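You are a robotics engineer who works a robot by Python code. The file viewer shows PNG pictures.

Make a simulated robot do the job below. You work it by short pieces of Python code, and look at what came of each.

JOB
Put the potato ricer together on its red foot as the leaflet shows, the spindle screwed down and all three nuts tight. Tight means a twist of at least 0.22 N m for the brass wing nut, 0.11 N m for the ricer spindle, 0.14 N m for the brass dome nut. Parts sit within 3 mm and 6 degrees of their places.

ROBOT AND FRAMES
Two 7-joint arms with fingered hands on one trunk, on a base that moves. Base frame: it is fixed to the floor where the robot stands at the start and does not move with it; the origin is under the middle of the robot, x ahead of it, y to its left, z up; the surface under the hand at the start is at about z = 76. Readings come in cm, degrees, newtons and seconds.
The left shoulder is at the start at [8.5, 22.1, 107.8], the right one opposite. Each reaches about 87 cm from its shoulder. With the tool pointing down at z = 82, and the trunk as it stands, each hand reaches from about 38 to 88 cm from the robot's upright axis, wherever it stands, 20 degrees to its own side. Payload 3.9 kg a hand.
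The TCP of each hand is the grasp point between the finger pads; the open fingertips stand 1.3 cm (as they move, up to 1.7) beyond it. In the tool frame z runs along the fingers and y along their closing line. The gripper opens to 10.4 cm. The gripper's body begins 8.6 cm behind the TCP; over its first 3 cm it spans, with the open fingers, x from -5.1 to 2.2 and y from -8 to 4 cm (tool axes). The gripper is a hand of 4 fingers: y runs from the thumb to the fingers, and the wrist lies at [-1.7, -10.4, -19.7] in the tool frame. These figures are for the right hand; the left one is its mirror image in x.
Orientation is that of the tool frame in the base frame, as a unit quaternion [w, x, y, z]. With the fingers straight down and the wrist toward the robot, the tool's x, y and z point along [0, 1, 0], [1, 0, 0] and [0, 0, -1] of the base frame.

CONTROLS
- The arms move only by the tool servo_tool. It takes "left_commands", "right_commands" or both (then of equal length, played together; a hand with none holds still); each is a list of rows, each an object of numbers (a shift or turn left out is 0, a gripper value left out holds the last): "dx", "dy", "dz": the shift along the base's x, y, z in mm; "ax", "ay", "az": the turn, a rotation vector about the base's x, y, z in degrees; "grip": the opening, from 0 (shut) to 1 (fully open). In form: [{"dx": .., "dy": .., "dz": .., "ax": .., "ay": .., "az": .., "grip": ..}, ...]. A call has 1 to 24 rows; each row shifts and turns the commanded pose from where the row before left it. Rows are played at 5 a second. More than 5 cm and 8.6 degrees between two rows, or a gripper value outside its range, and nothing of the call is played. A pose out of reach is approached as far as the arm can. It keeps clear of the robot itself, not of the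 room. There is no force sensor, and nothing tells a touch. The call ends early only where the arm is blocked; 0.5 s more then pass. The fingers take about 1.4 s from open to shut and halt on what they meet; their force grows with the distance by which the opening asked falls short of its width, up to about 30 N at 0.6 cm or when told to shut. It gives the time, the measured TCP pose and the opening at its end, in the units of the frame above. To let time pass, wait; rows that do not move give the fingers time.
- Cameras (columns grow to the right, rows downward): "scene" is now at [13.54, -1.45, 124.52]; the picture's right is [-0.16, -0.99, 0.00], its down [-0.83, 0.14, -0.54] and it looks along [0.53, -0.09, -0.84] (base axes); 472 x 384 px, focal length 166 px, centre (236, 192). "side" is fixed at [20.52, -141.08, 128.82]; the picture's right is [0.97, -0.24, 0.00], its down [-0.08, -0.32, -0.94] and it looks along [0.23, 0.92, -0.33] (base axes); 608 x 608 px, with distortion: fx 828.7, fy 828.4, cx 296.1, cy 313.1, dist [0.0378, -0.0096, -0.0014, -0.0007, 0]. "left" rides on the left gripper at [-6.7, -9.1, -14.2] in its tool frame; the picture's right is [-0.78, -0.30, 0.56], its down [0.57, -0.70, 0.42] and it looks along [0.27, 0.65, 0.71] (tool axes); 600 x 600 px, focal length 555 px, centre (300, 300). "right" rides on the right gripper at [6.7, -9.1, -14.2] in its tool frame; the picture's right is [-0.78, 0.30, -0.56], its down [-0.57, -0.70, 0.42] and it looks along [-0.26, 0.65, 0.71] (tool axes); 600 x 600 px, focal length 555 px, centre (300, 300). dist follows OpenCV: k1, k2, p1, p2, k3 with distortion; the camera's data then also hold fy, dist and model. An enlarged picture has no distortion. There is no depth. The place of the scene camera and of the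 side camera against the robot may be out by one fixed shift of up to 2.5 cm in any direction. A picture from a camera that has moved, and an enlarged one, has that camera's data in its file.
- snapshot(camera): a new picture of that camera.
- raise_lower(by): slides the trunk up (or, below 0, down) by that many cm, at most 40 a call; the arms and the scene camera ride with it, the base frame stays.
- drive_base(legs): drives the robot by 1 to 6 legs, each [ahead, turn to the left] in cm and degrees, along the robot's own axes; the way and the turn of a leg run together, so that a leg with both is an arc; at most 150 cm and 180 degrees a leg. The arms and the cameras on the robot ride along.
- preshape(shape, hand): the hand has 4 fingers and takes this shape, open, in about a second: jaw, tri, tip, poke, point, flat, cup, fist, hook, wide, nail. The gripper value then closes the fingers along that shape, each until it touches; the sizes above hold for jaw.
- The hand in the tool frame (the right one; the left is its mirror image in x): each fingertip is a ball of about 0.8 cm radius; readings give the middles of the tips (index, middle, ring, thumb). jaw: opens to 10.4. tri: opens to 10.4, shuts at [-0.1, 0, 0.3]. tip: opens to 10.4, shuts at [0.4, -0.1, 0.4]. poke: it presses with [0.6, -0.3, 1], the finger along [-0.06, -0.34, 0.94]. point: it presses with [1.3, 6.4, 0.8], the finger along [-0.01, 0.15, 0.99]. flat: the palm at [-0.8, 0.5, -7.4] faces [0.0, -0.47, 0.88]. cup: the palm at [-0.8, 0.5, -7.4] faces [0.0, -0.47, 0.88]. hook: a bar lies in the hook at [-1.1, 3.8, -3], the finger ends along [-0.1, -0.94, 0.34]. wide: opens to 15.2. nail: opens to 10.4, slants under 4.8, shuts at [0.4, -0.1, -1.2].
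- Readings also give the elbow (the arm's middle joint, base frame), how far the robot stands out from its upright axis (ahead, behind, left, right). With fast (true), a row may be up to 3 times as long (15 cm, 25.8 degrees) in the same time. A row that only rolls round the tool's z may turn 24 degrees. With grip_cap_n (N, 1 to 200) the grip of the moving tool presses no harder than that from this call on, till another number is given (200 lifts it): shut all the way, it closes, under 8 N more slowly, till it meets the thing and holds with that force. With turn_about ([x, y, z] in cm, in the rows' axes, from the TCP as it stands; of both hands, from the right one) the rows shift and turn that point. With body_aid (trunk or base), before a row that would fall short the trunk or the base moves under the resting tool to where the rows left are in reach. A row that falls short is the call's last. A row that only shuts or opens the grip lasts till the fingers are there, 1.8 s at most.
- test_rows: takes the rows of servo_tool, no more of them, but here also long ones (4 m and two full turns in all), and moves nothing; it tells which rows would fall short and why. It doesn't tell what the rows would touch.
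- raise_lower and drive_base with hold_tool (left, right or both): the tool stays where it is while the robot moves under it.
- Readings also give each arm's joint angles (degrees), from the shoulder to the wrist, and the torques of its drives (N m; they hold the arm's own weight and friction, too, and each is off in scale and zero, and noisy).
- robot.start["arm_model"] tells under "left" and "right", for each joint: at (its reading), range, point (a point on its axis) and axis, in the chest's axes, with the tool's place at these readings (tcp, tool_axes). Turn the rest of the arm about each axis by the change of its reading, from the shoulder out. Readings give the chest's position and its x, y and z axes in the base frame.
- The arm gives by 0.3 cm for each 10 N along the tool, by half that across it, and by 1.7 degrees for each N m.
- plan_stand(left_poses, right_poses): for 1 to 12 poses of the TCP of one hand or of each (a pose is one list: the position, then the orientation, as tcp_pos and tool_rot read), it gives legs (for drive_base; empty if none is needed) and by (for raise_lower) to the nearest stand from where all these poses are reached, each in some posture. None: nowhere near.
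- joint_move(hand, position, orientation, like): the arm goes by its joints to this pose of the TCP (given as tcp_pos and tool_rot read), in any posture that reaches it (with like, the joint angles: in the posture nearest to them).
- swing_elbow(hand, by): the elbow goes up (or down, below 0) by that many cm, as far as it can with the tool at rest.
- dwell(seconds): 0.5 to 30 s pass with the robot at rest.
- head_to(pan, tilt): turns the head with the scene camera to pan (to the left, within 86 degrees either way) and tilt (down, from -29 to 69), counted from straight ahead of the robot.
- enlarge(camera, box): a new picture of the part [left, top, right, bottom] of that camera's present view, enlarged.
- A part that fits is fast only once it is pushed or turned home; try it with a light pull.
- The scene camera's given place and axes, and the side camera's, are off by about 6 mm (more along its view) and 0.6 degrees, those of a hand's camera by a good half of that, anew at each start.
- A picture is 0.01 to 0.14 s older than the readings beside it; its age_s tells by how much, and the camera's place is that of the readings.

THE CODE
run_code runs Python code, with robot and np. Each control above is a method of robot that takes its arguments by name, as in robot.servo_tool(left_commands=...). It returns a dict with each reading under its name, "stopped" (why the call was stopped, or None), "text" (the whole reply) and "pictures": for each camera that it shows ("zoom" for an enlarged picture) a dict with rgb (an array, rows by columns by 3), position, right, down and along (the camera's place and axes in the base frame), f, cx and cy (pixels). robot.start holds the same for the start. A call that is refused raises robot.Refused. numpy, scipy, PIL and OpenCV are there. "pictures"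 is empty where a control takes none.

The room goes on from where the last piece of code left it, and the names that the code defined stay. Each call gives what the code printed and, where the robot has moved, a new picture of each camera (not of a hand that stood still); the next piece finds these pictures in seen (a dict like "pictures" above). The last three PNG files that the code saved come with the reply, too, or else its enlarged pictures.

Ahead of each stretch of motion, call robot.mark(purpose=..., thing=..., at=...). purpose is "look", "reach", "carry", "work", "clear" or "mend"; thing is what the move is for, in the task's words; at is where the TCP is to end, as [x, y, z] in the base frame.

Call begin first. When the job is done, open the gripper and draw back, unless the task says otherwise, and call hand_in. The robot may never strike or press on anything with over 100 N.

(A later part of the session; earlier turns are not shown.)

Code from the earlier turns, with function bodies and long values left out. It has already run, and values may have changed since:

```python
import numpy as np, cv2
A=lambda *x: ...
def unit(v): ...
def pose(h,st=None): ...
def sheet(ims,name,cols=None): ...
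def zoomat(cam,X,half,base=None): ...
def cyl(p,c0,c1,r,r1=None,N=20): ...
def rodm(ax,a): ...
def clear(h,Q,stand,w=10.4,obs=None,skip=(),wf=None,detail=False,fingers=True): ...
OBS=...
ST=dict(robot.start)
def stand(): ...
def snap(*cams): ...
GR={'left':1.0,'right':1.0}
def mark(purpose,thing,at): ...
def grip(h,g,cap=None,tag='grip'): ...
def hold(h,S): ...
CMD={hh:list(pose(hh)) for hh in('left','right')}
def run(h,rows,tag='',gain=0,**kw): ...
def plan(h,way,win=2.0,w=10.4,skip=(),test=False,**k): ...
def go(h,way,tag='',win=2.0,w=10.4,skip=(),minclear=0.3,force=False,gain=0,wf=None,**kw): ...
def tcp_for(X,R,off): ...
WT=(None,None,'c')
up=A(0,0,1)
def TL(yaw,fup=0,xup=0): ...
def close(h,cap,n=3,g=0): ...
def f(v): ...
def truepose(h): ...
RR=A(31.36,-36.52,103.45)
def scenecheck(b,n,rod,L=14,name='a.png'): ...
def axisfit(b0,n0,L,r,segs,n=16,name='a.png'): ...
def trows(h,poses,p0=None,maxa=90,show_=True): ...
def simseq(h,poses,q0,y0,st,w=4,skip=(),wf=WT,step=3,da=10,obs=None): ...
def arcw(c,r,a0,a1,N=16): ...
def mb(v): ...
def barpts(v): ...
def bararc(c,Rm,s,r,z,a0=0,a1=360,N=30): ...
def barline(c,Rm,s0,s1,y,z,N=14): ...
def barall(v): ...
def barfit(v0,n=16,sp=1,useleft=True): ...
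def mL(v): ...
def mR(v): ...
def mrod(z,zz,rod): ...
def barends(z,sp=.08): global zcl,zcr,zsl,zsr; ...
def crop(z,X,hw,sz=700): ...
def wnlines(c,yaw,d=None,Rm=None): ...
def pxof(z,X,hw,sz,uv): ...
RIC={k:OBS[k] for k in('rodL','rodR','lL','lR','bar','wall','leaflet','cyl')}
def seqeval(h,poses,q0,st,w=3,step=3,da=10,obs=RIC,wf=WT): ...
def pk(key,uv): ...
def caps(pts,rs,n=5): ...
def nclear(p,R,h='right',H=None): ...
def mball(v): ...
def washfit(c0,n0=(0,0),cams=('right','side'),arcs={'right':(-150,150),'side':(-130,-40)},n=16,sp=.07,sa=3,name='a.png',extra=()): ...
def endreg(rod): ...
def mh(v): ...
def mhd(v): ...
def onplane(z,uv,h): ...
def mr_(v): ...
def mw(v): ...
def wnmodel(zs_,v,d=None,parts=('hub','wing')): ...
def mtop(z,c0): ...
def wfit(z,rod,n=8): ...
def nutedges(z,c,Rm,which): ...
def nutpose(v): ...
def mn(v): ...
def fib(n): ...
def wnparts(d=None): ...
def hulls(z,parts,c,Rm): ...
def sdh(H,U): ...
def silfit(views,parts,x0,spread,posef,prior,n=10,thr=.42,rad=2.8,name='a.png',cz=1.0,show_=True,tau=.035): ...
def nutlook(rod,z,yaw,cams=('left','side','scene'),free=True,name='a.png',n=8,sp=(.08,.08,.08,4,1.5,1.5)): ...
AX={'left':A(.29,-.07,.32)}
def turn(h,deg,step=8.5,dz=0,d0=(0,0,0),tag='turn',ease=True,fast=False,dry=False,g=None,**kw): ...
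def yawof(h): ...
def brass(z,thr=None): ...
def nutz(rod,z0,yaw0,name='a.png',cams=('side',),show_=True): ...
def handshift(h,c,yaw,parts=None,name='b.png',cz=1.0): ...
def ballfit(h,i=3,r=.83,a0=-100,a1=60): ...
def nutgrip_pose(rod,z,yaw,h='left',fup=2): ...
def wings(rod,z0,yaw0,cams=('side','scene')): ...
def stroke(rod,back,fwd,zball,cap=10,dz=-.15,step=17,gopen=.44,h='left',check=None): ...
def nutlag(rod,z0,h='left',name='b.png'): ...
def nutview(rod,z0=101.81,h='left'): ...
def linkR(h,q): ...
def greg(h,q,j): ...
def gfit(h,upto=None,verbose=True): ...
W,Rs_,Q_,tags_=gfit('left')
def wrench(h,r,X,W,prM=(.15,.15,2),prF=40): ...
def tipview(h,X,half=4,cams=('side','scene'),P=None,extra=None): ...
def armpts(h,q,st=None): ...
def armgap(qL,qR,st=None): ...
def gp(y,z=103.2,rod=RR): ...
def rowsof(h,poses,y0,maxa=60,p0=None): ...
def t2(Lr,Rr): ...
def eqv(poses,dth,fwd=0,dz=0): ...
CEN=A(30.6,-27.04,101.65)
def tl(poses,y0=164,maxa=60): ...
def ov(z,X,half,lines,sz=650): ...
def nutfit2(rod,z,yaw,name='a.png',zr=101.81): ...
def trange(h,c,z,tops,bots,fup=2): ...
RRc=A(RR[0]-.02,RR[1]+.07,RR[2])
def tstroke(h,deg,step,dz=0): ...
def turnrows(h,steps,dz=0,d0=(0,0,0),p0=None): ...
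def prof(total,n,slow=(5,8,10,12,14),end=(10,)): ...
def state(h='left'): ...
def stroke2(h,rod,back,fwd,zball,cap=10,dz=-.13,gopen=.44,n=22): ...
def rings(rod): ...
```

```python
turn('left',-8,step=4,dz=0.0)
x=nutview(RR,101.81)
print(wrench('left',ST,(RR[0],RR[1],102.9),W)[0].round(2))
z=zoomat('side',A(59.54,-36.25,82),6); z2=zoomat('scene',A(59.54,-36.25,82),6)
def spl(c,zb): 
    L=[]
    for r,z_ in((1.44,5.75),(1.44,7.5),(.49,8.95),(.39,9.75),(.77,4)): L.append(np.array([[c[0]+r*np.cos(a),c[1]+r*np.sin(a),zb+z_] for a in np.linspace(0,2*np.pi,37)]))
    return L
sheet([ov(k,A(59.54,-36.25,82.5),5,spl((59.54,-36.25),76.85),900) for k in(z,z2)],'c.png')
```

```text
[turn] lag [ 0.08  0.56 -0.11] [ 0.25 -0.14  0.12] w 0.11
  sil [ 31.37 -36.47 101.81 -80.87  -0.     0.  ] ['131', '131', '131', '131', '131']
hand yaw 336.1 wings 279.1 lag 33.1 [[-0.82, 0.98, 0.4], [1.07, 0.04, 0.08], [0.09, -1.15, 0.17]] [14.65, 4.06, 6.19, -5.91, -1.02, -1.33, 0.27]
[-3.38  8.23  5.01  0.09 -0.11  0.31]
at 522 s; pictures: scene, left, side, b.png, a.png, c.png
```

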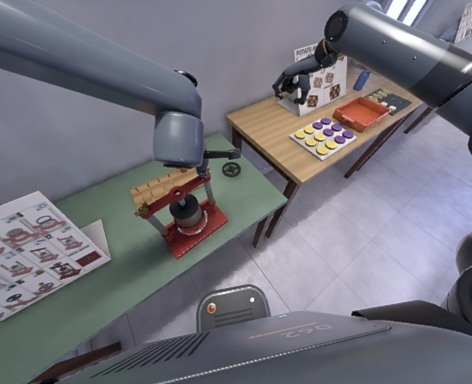

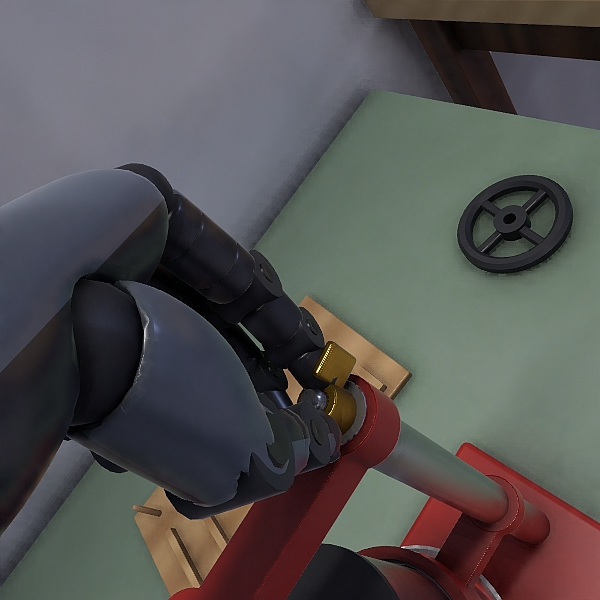

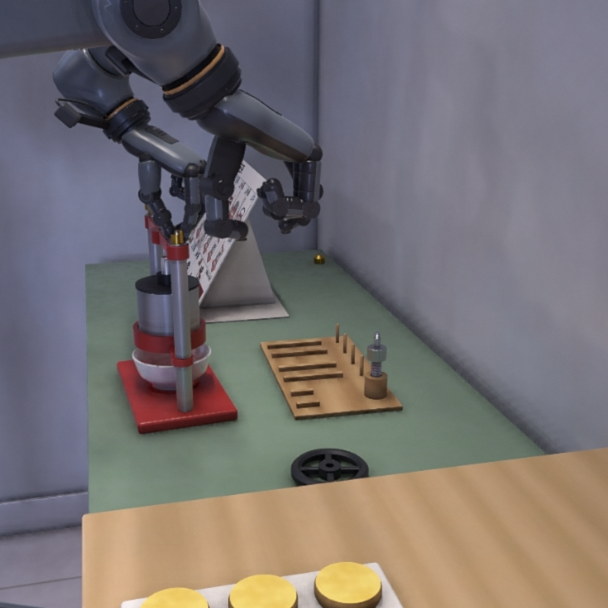

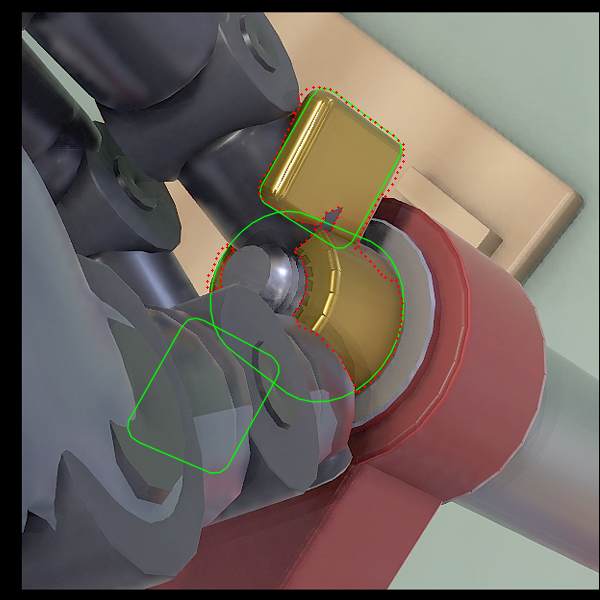

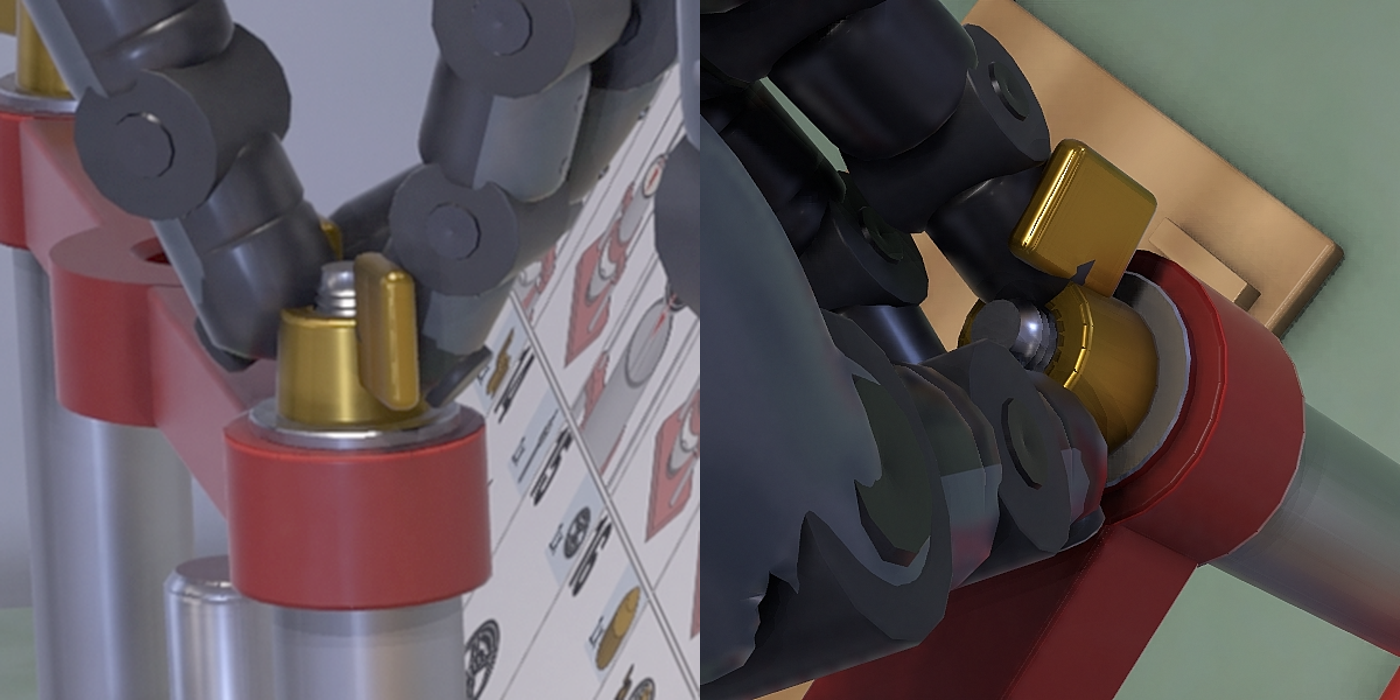

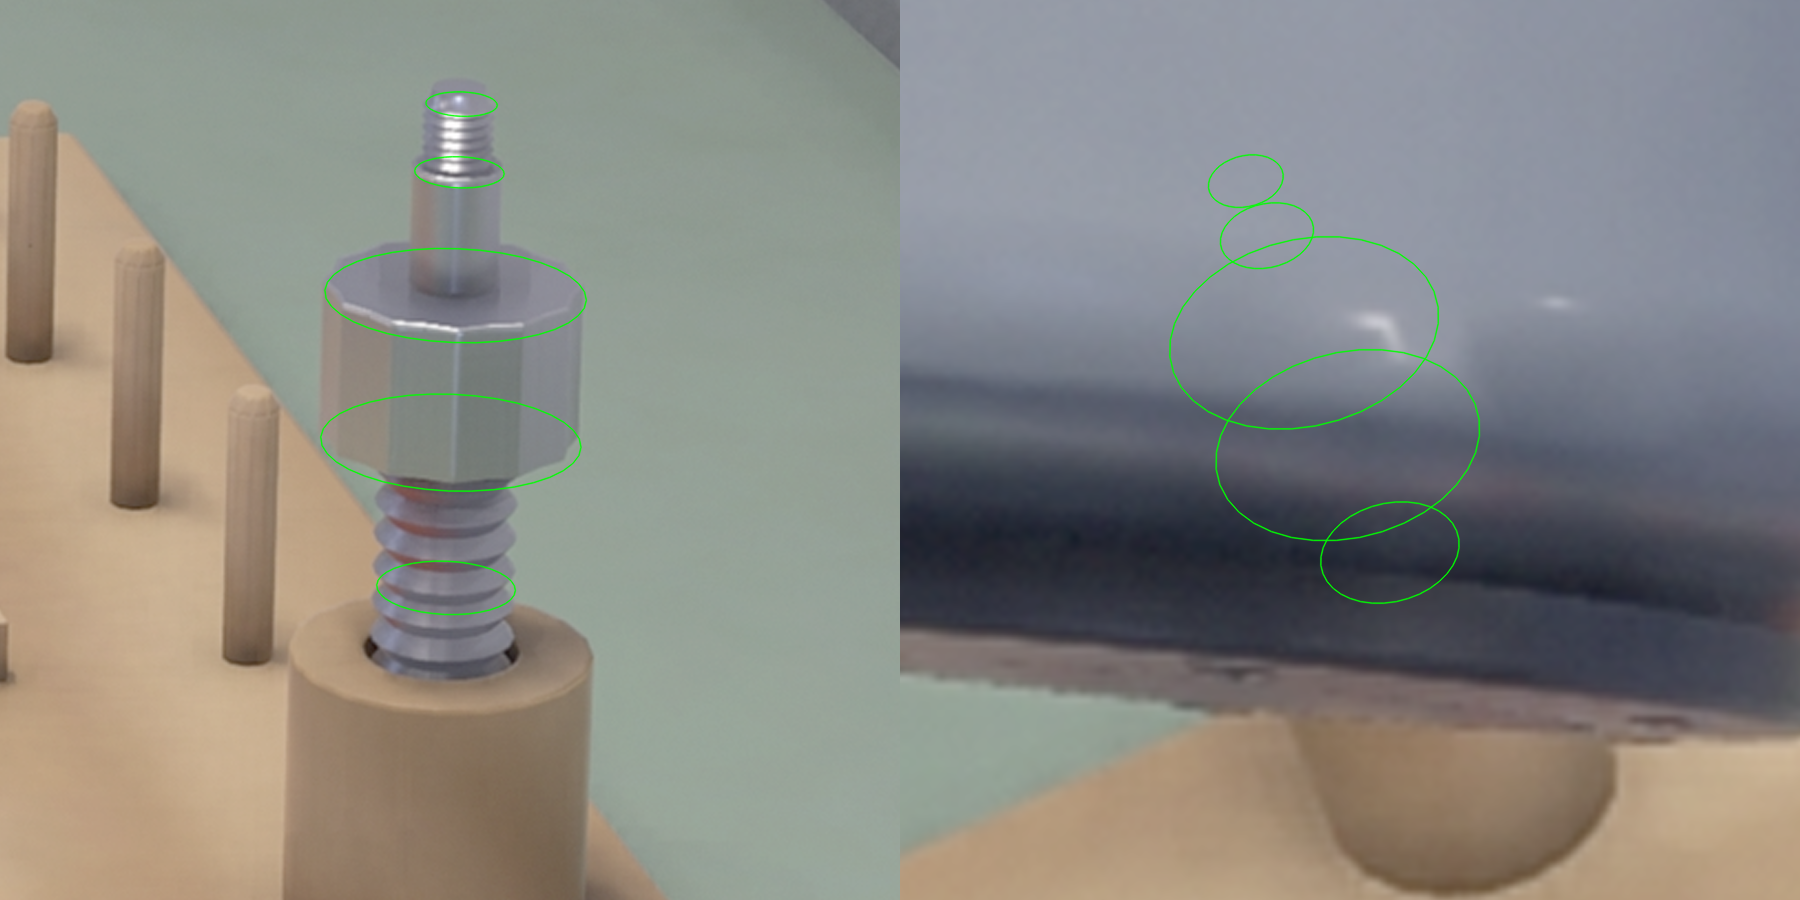

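```python
OBS['nutR']=('c',RR[0],RR[1],101.8,103.8,2.0)
SP=A(59.50,-36.25,83.55)
p0=CMD['left'][0].copy(); y0=yawof('left'); print(y0,stand())
for yw in(-15,-5,10):
    Rs=TL(yw,2,0); ps=tcp_for(SP,Rs,AX['left'])
    wayS=[dict(p=p0+A(0,0,3.2),R=TL(y0,2,0),v=1.6),dict(p=A(45,-36.3,105),R=TL((y0+yw)/2,2,0),v=3.8),dict(p=ps+A(-2,0,12),R=Rs,v=4.2,g=.5),dict(p=ps+A(0,0,5),R=Rs,v=2.6),dict(p=ps,R=Rs,v=1.3)]
    GRs=GR['left']; GR['left']=.44
    rows,o=plan('left',wayS,w=5,test=True,wf=WT); GR['left']=GRs
    print(o[1].round(1)[1::2],o[2][-1]); Q=o[0]; c_,k_=clear('left',Q[-1:],stand(),5,RIC,(),WT,fingers=False); print('arm to ricer',c_,k_, armpts('left',Q[-1])[[11,23]].round())
```

```text
-23.943898725391474 (-12.8, -17.04, np.float64(-25.593898979073266), 124.24)
sim: rows 18 min clear 0.5 nutR at row 1.0 end clear 0.9 spindle min margin 27 max err 0.01 q end [  85.   29. -119.   45.  -96.   31. -115.] 
test: every row is in reach
[ 0.5  0.7  1.1  1.2  2.2  5.4  8.7 11.3 10.9  9.   6.6  4.5  2.9  2.1  1.7  1.   0.9  0.9] spindle
arm to ricer [12.212] ['bar'] [[ 32. -10. 123.]
 [ 49. -32. 103.]]
sim: rows 18 min clear 0.5 nutR at row 1.0 end clear 0.9 spindle min margin 26 max err 0.01 q end [  86.   25. -120.   42.  -97.   38. -104.] 
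test: every row is in reach
[ 0.5  0.7  1.1  1.2  2.1  5.3  8.6 11.4 11.7  9.   6.6  4.5  2.9  2.1  1.7  1.   0.9  0.9] spindle
arm to ricer [11.466] ['bar'] [[ 32. -12. 123.]
 [ 49. -34. 103.]]
sim: rows 18 min clear 0.5 nutR at row 1.0 end clear 0.9 spindle min margin 26 max err 0.01 q end [  85.   19. -121.   34.  -95.   48.  -95.] 
test: every row is in reach
[ 0.5  0.7  1.1  1.2  2.   5.2  8.5 11.3 11.8  9.   6.6  4.5  3.   2.1  1.7  0.9  0.9  0.9] spindle
arm to ricer [10.954] ['bar'] [[ 31. -14. 122.]
 [ 48. -37. 103.]]
at 522 s; pictures: scene, side
```

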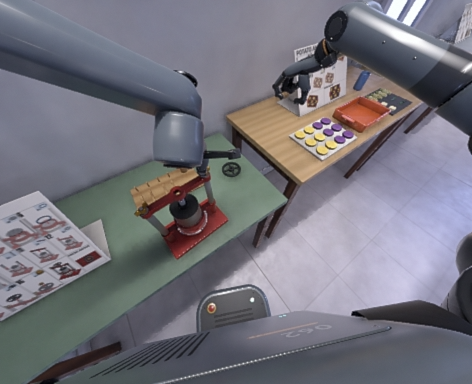

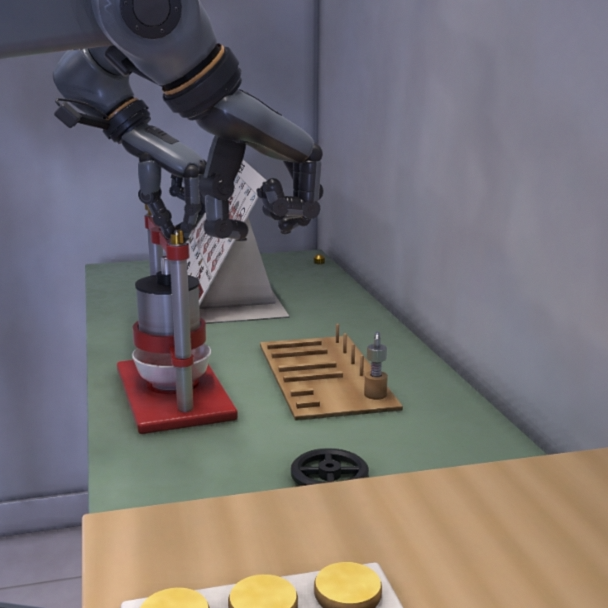

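```python
yw=-5; Rs=TL(yw,2,0); ps=tcp_for(SP,Rs,AX['left'])
mark('clear','second brass wing nut',p0+A(0,0,3.2))
grip('left',.44)
mark('reach','ricer spindle',ps)
wayS=[dict(p=p0+A(0,0,3.2),R=TL(y0,2,0),v=1.6),dict(p=A(45,-36.3,105),R=TL((y0+yw)/2,2,0),v=3.8),dict(p=ps+A(-2,0,12),R=Rs,v=4.2,g=.5),dict(p=ps+A(0,0,5.5),R=Rs,v=2.8),dict(p=ps+A(0,0,2.5),R=Rs,v=1.8)]
go('left',wayS,'to spindle',w=5,wf=WT)
snap('left','side','scene')
ims=tipview('left',SP+A(0,0,1.5),4,cams=('side','left','scene'),P=pose('left'),extra=lambda z:spl(SP,76.93))
sheet([i.resize((660,660)) for i in ims],'a.png')
x=nutz(RR,101.81,-81,name='b.png',cams=('side','scene'))
```

```text
[grip] lag [ 0.16  0.15 -0.19] [ 0.35 -0.08 -0.23] w 4.65
sim: rows 16 min clear 0.5 nutR at row 0.5 end clear 1.6 spindle min margin 26 max err 0.01 q end [  89.   28. -120.   47.  -97.   39. -104.] 
  [to spindle] lag [ 0.09  0.04 -0.06] [-0.15 -0.02 -0.27] w 5.07
  sil [ 31.38 -36.52 101.82 -77.96   0.    -0.  ] ['825', '825', '825', '825', '825']
at 527 s; pictures: scene, left, side, a.png, b.png
```

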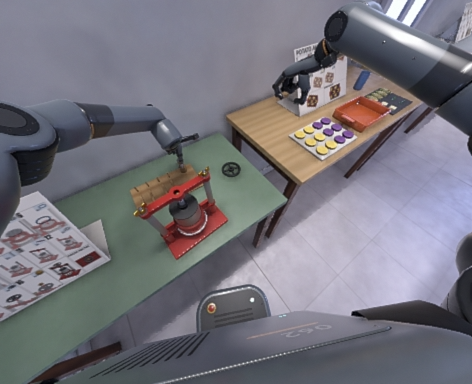

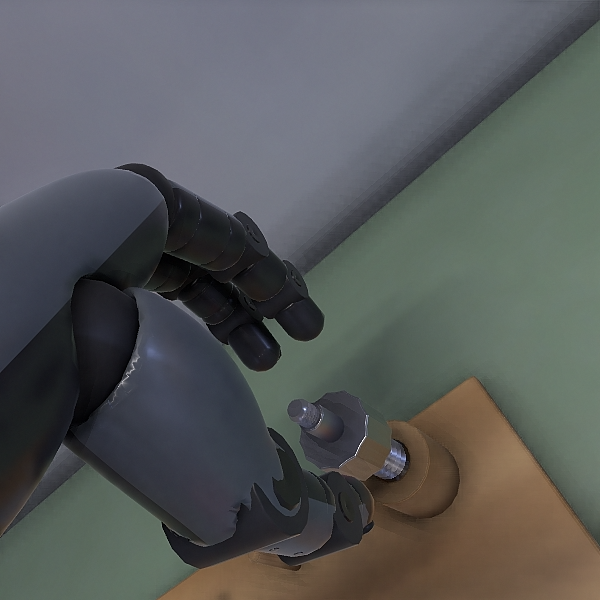

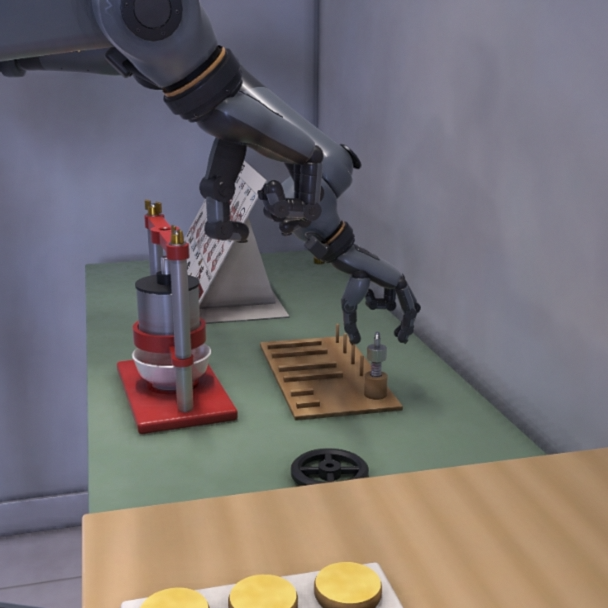

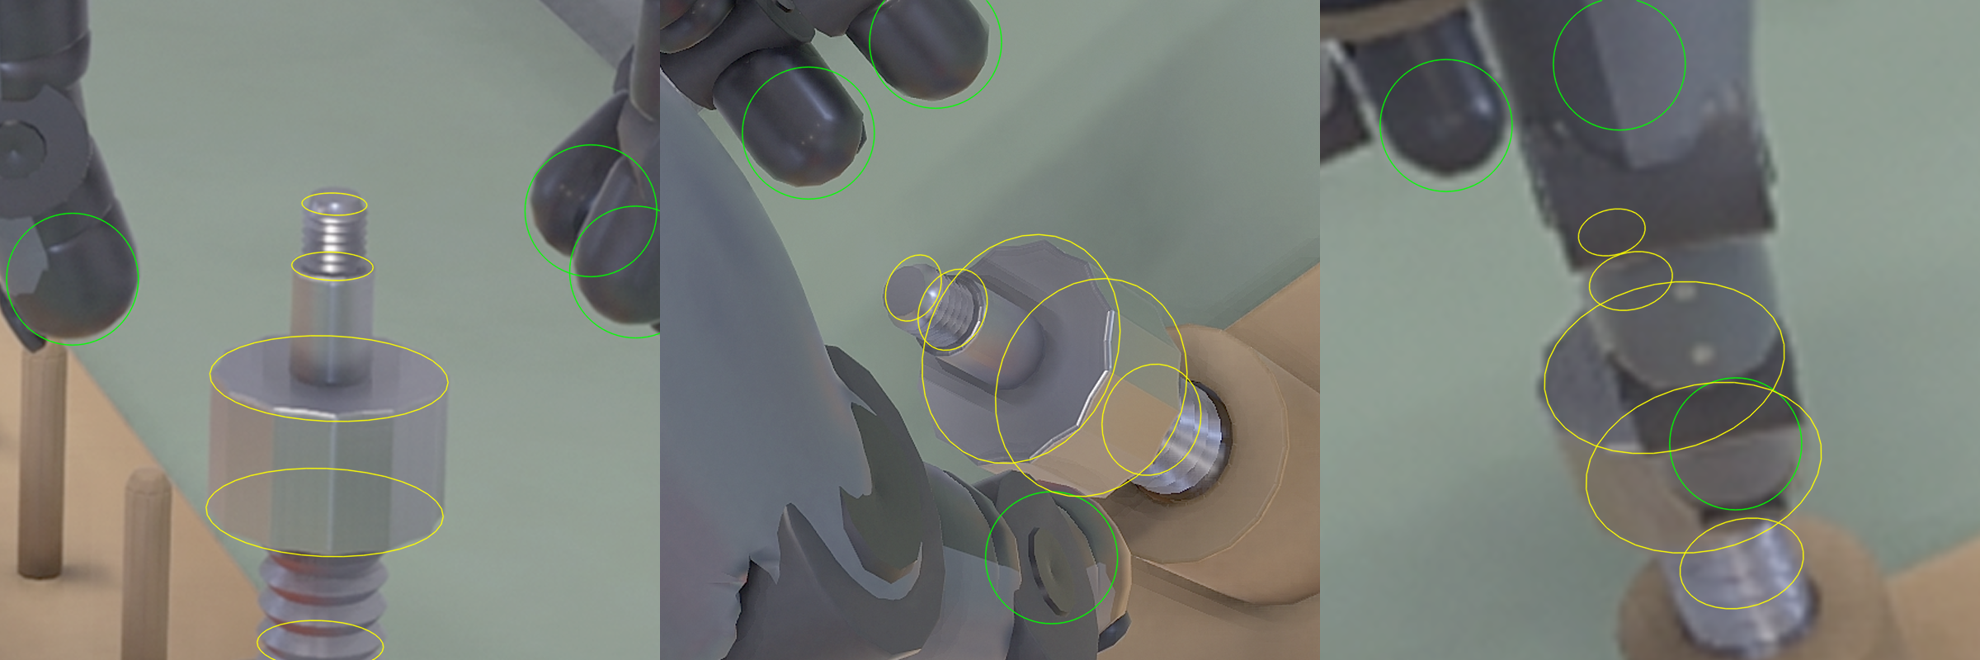

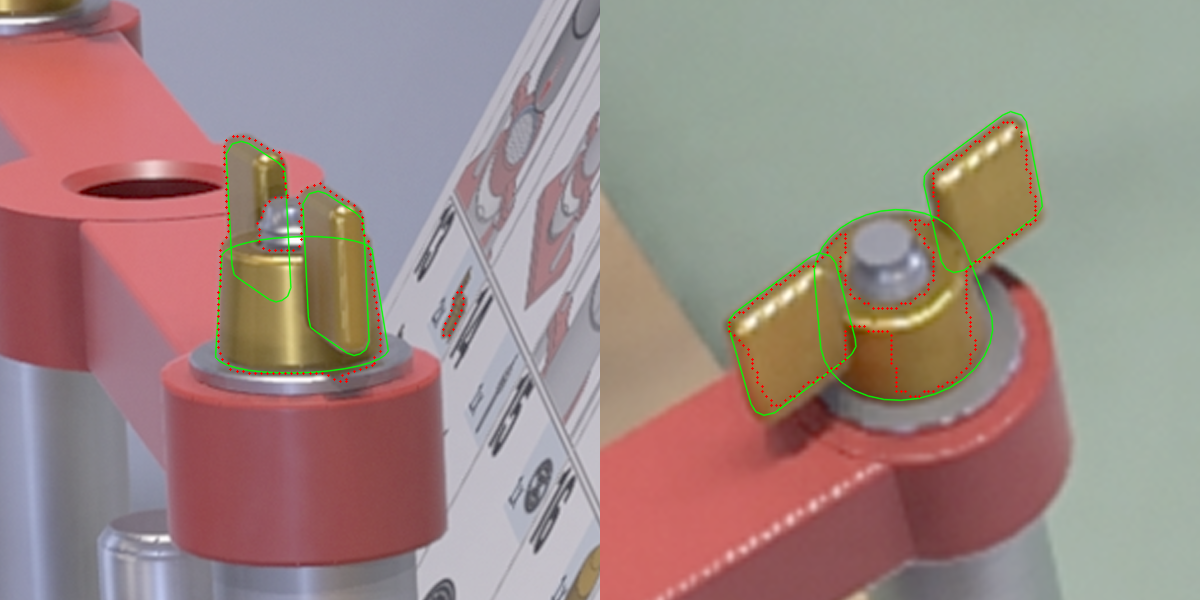

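```python
def ring(c,r,a0=0,a1=360,n=49): return np.array([[c[0]+r*np.cos(a),c[1]+r*np.sin(a),c[2]] for a in np.radians(np.linspace(a0,a1,n))])
zs=zoomat('side',CEN,3); zc=zoomat('scene',CEN,3)
LL=[ring(CEN,1.02),ring(CEN,2.0),ring(CEN-A(0,0,.2),.82)]
sheet([ov(k,CEN,2.5,LL,800) for k in(zs,zc)],'b.png')
run('left',[dict(dx=-.5,dy=.3,dz=-12),dict(dx=-.3,dy=.2,dz=-9),dict(dz=-3.5)],'down spindle')
close('left',20,n=2); state()
mark('carry','ricer spindle',CEN+A(0,0,7.5))
run('left',[dict(dz=4),dict(dz=8),dict(dz=10),dict(dz=12),dict(dz=12)],'lift spindle'); state()
snap('left','side','scene')
ims=tipview('left',SP+A(0,0,2.6),6,cams=('side','left','scene'),P=pose('left'),extra=lambda z:spl(SP,76.93+4.6))
sheet([i.resize((660,660)) for i in ims],'a.png')
```

```text
[down spindle] lag [ 0.1  -0.06 -0.17] [-0.15 -0.02 -0.27] w 5.07
  [close] lag [ 0.09 -0.05 -0.2 ] [-0.07  0.06 -0.27] w 1.93
yaw 355 [85.4, 25.8, -119.1, 42.9, -98.5, 37.7, -104.6] [[-0.82, 1.41, 0.34], [1.22, 1.53, 0.27], [-0.01, -2.29, 0.28]] t 530.7
  [lift spindle] lag [ 0.12  0.07 -0.05] [ 0.01 -0.03 -0.19] w 1.65
yaw 355 [91.0, 30.7, -118.7, 50.5, -98.2, 40.6, -104.1] [[-0.82, 1.41, 0.34], [1.11, 1.49, 0.36], [-0.01, -2.11, 0.34]] t 532.1
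at 532 s; pictures: scene, left, side, b.png, a.png
```

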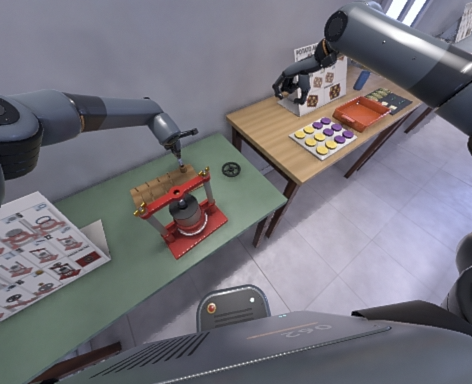

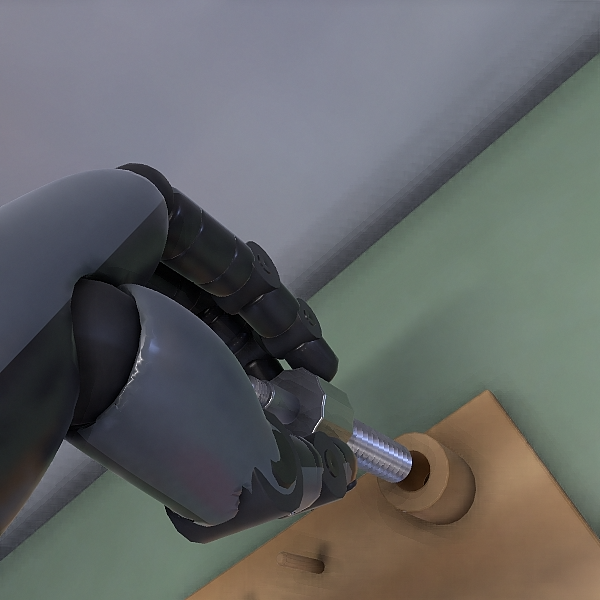

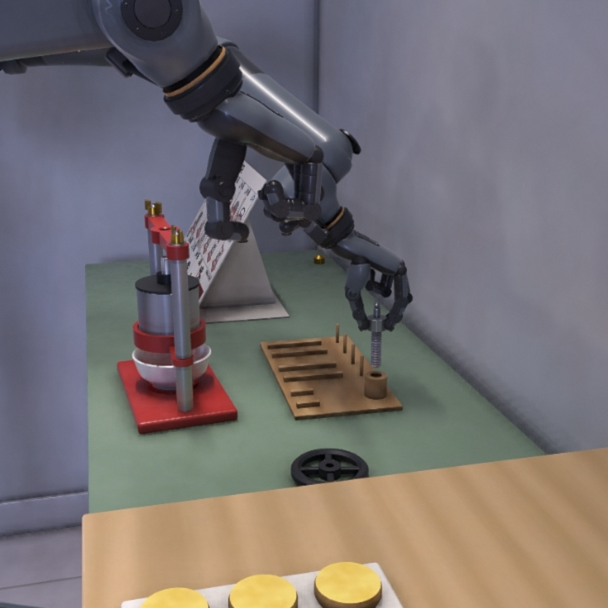

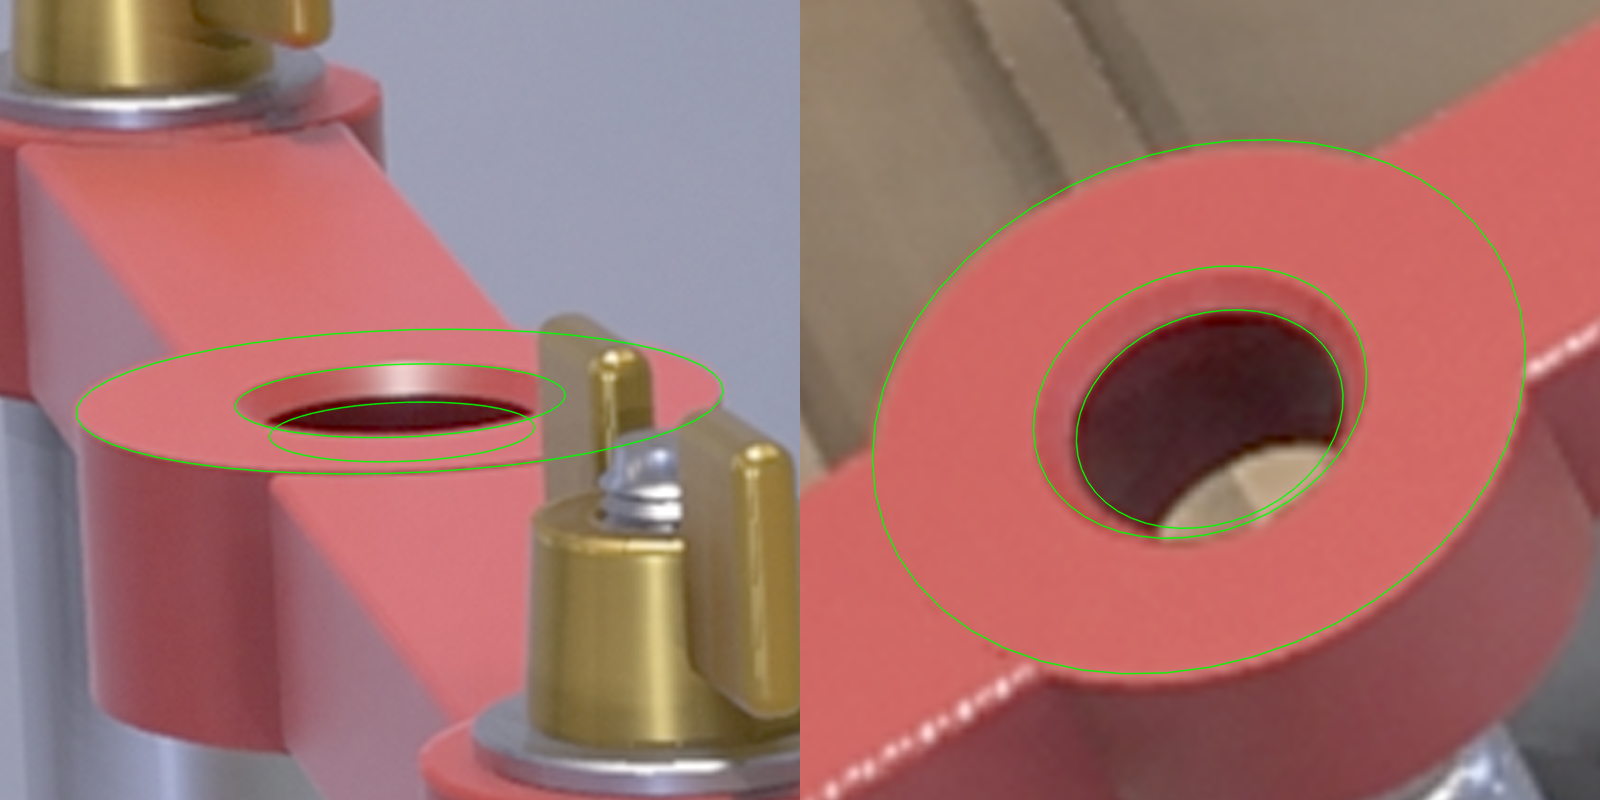

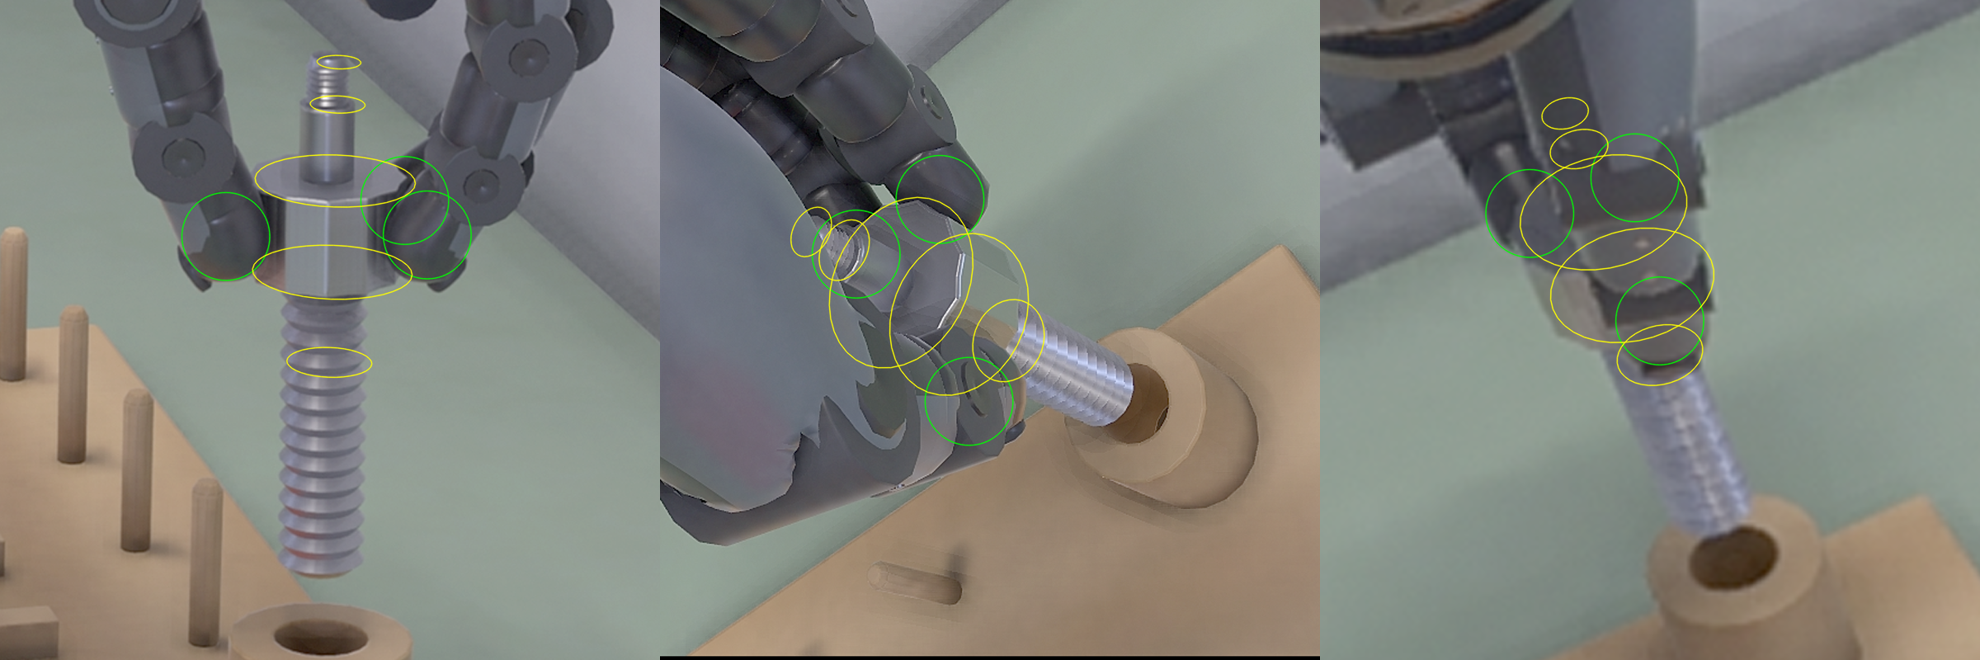

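```python
out=axisfit(A(59.45,-36.2,81.5),A(0,0,1.),5.7,.72,[('side',.3,5.2),('scene',.3,3.2),('left',.3,3)])
print(out[:2] if isinstance(out,tuple) else out)
```

```text
  fit [ 59.574 -36.069  -1.835   0.787] q ['0.43', '0.42', '0.42', '0.40']
(array([ 59.574, -36.069,  81.5  ]), array([-0.032,  0.014,  0.999]))
at 532 s; pictures: a.png
```

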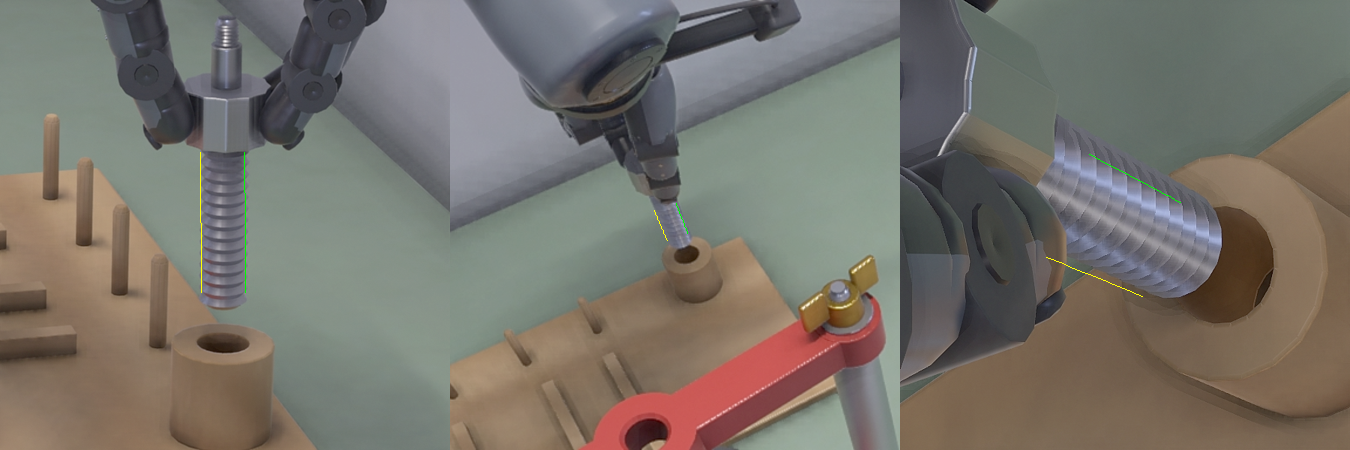

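```python
def spmodel(z,b,n,parts=((0.35,5.6,.77),(5.75,7.5,1.43),(7.5,8.95,.49))):
    n=unit(n); e1=unit(np.cross(n,A(0,1,0))); e2=np.cross(n,e1); L=[]
    for s0,s1,r in parts: L+=list(cyl(z,b+n*s0,b+n*s1,r))
    for s,r in((0.35,.77),(7.5,1.43),(9.8,.3)): L.append(np.array([b+n*s+r*(np.cos(a)*e1+np.sin(a)*e2) for a in np.linspace(0,2*np.pi,37)]))
    return L
def spview(b,n,name='a.png',cams=(('side',4.5,5.5),('left',3,3.5),('scene',2.5,3.5)),extra=[],shift={}):
    ims=[]
    for k,s,half in cams:
        X=b+unit(n)*s; z=zoomat(k,X,half*1.1); sh=shift.get(k,A(0,0,0))
        ims.append(ov(z,X,half,[l+sh for l in spmodel(z,b,n)+extra],660))
    sheet(ims,name)
b=A(59.55,-36.33,81.5); n=A(-.03,.02,1)
spview(b,n)
```

```text
at 532 s; pictures: a.png
```

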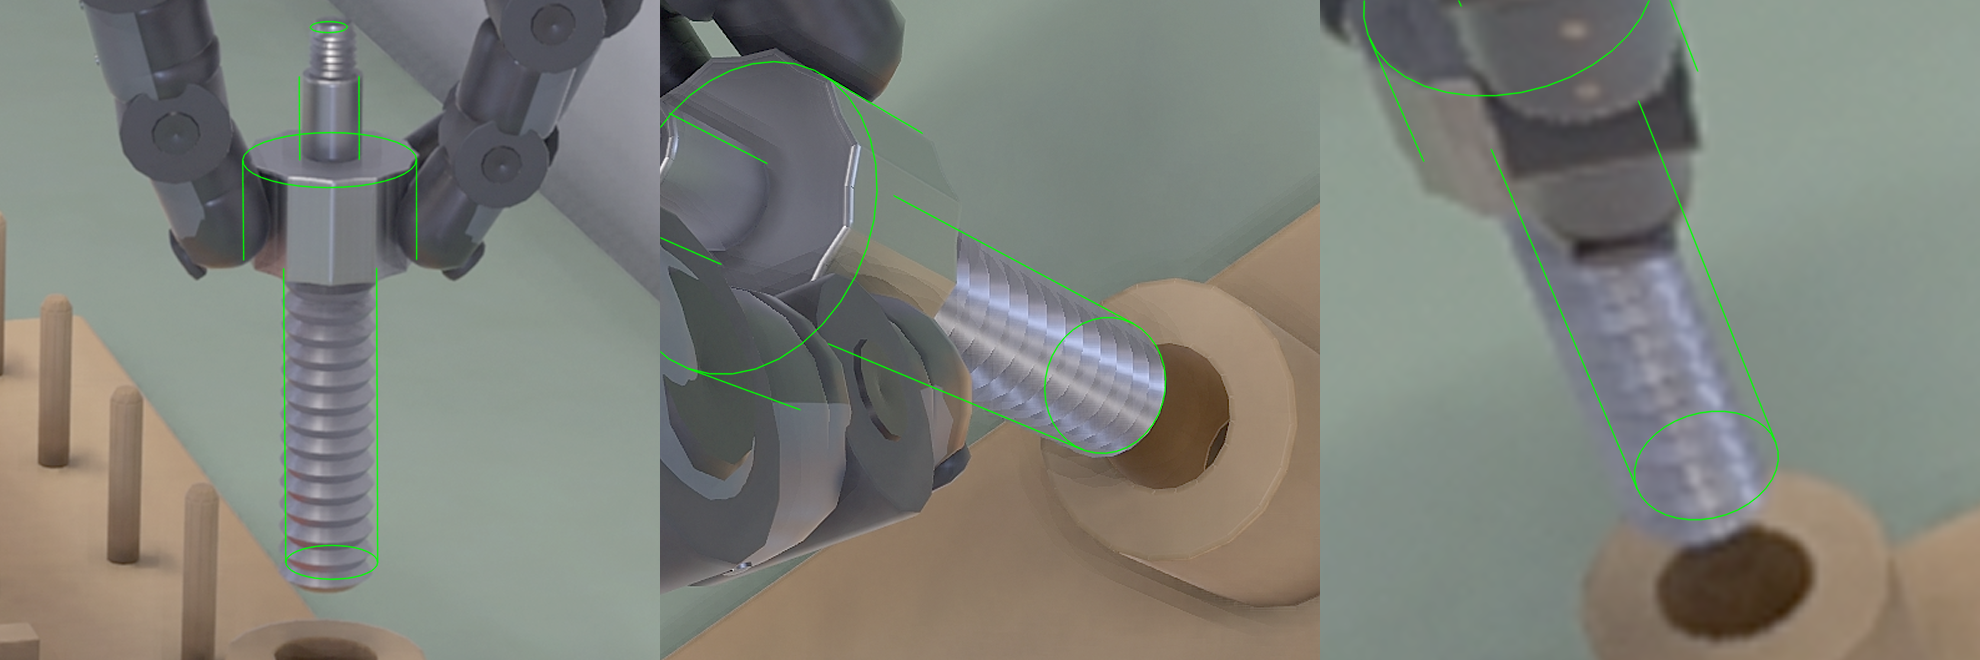

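```python
p,R=pose('left'); b=A(59.48,-36.29,81.45); n=unit(A(-.016,.022,1))
bT=(b-p)@R; nT=n@R; print('bottom in tool',bT,nT,'head ctr',bT+nT*6.65)
def sp_pose(bpos,yaw):
    R0=TL(yaw,2,0); nn=R0@nT; a=np.cross(nn,up); s=np.linalg.norm(a); Rr=rodm(a/s,np.arcsin(s))@R0
    return A(*bpos)-Rr@bT,Rr
hold('left',[[*(b+n*s),.8] for s in(.8,2,3.5,5)])
YS=262
pe,Re=sp_pose(CEN+A(0,0,.7),YS); print(pe)
p0=CMD['left'][0].copy()
wayK=[dict(p=p0+A(-1.5,.5,7),R=TL(20,2,0),v=3,w=11),dict(p=A(50,-32,106),R=TL(90,2,0),v=4,w=14),dict(p=A(39,-28,111.5),R=TL(170,2,0),v=4,w=14),dict(p=pe+A(1,0,1.2),R=TL(245,2,0),v=3,w=14),dict(p=pe,R=Re,v=1,w=8)]
rows,o=plan('left',wayK,w=2,wf=WT); print(o[1].round(1)[1::2]); print(o[0].round()[::3])
print(max(np.linalg.norm([r['ax'],r['ay'],r['az']]) for r in rows))
base=rowsof('left',[(w['p'],y,2) for w,y in zip(wayK,(20,90,170,245,YS))],-5,90)
for z,top,bot in((109,262,-70),(109,262,-78),(106,280,-75),(104.5,280,-75),(104.5,288,-78)):
    f=lambda y:(tcp_for(A(CEN[0],CEN[1],z),TL(y,2,0),AX['left']),y,2)
    ps_=[(w['p'],y,2) for w,y in zip(wayK,(20,90,170,245,YS))]+[f(top)]+[f(y) for y in np.linspace(top,bot,18)[1:]]
    print(z,top,bot,robot.test_rows(left_commands=rowsof('left',ps_,-5,90)[:24])['text'].split('\n')[0][:200])
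```

```text
bottom in tool [-0.011 -0.359  7.042] [ 0.021  0.017 -1.   ] head ctr [ 0.126 -0.243  0.394]
[ 30.434 -27.255 109.396]
sim: rows 23 min clear 1.5 stud at row 0.5 end clear 6.5 bar min margin 0 max err 0.01 q end [ 136.   82. -145.  124.  -31.   28.  121.]  held: spindle -2.1@0.5, stud -1.0@0.5, boss 0.7@23.0
[ 1.9  3.7  6.4  8.9 11.2 13.8 16.  15.  13.9 12.7 11.7 10.7 10.   9.6  9.2  8.6  8.1  7.7  7.5  7.3  7.   6.7  6.5]
[[  92.   30. -119.   51.  -98.   43. -101.]
 [ 101.   28. -119.   51.  -92.   69.  -80.]
 [ 103.   23. -117.   42.  -79.   98.  -55.]
 [ 105.   24. -122.   37.  -56.  114.  -24.]
 [ 109.   38. -124.   56.  -31.  109.   20.]
 [ 114.   58. -125.   83.  -18.   85.   57.]
 [ 122.   76. -132.  109.  -19.   52.   90.]
 [ 134.   82. -144.  123.  -30.   30.  119.]]
13.731515211338074
109 262 -70 every row is in reach
109 262 -78 left hand would fall short: row 23 (row 23: joint 7 at its end (1 is at the shoulder); short by 0.0 cm and 6.0 degrees; another posture of the arm reaches the last pose; with body_aid the robot looks 
106 280 -75 every row is in reach
104.5 280 -75 every row is in reach
104.5 288 -78 left hand would fall short: row 6, 23 (row 6: joint 3, 7 at its end (1 is at the shoulder); short by 0.5 cm and 3.0 degrees; another posture of the arm reaches the last pose; with body_aid the robot l
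at 532 s; pictures: scene, side
```

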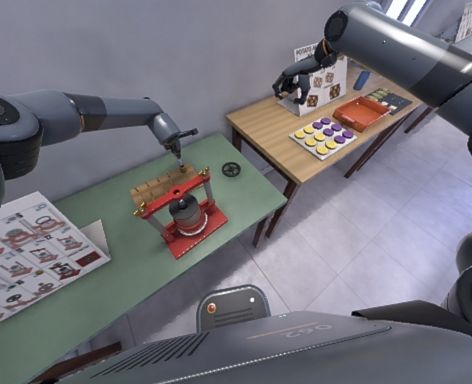

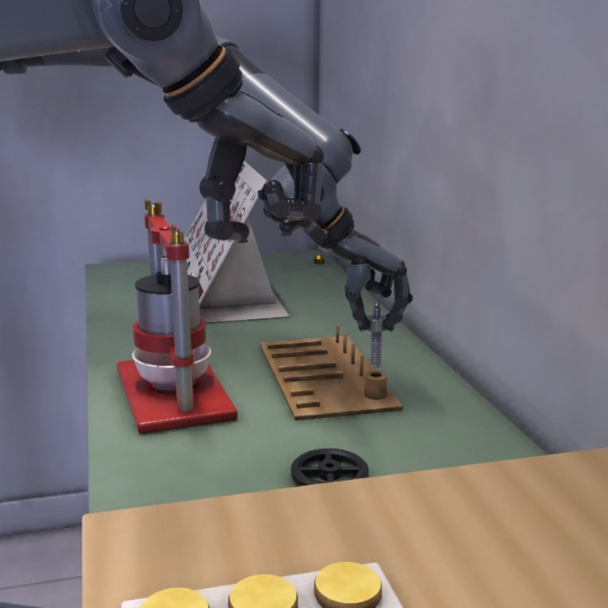

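```python
OBS.pop('spindle',None); OBS.pop('stud',None); OBS['holder']=('c',59.5,-36.25,76,80,1.7)
wayK=[dict(p=p0+A(-2,.7,7),R=TL(15,2,0),v=3,w=10),dict(p=A(46,-31,106),R=TL(80,2,0),v=4,w=14),dict(p=A(37,-28,111.5),R=TL(165,2,0),v=4,w=14),dict(p=pe+A(.7,0,1.2),R=TL(248,2,0),v=3,w=14),dict(p=pe,R=Re,v=1,w=7)]
mark('carry','ricer spindle',pe)
go('left',wayK,'spindle over',w=2,wf=WT,fast=True); state()
snap('left','side','scene')
p,R=pose('left'); b=p+R@bT; n=R@nT; print(b,n)
spview(b,n,cams=(('side',3.5,5),('left',2,3.5),('scene',1,3)),extra=[ring(CEN,1.02),ring(CEN,2.0)])
```

```text
sim: rows 24 min clear 6.5 bar at row 24.0 end clear 6.5 bar min margin 1 max err 0.01 q end [ 121.   87. -128.  123.  -44.   34.  132.]  held: boss 0.7@24.0, bar 0.7@24.0, holder 1.8@0.5
  [spindle over] lag [ 0.22 -0.12 -0.2 ] [-0.16  0.32 -0.13] w 1.65
yaw 262 [118.0, 87.6, -124.1, 122.4, -45.3, 34.4, 133.1] [[-0.82, 1.41, 0.34], [1.11, 1.49, 0.36], [-0.01, -2.11, 0.34]] t 537.4
[ 30.777 -27.175 102.153] [0.006 0.003 1.   ]
at 537 s; pictures: scene, left, side, a.png
```

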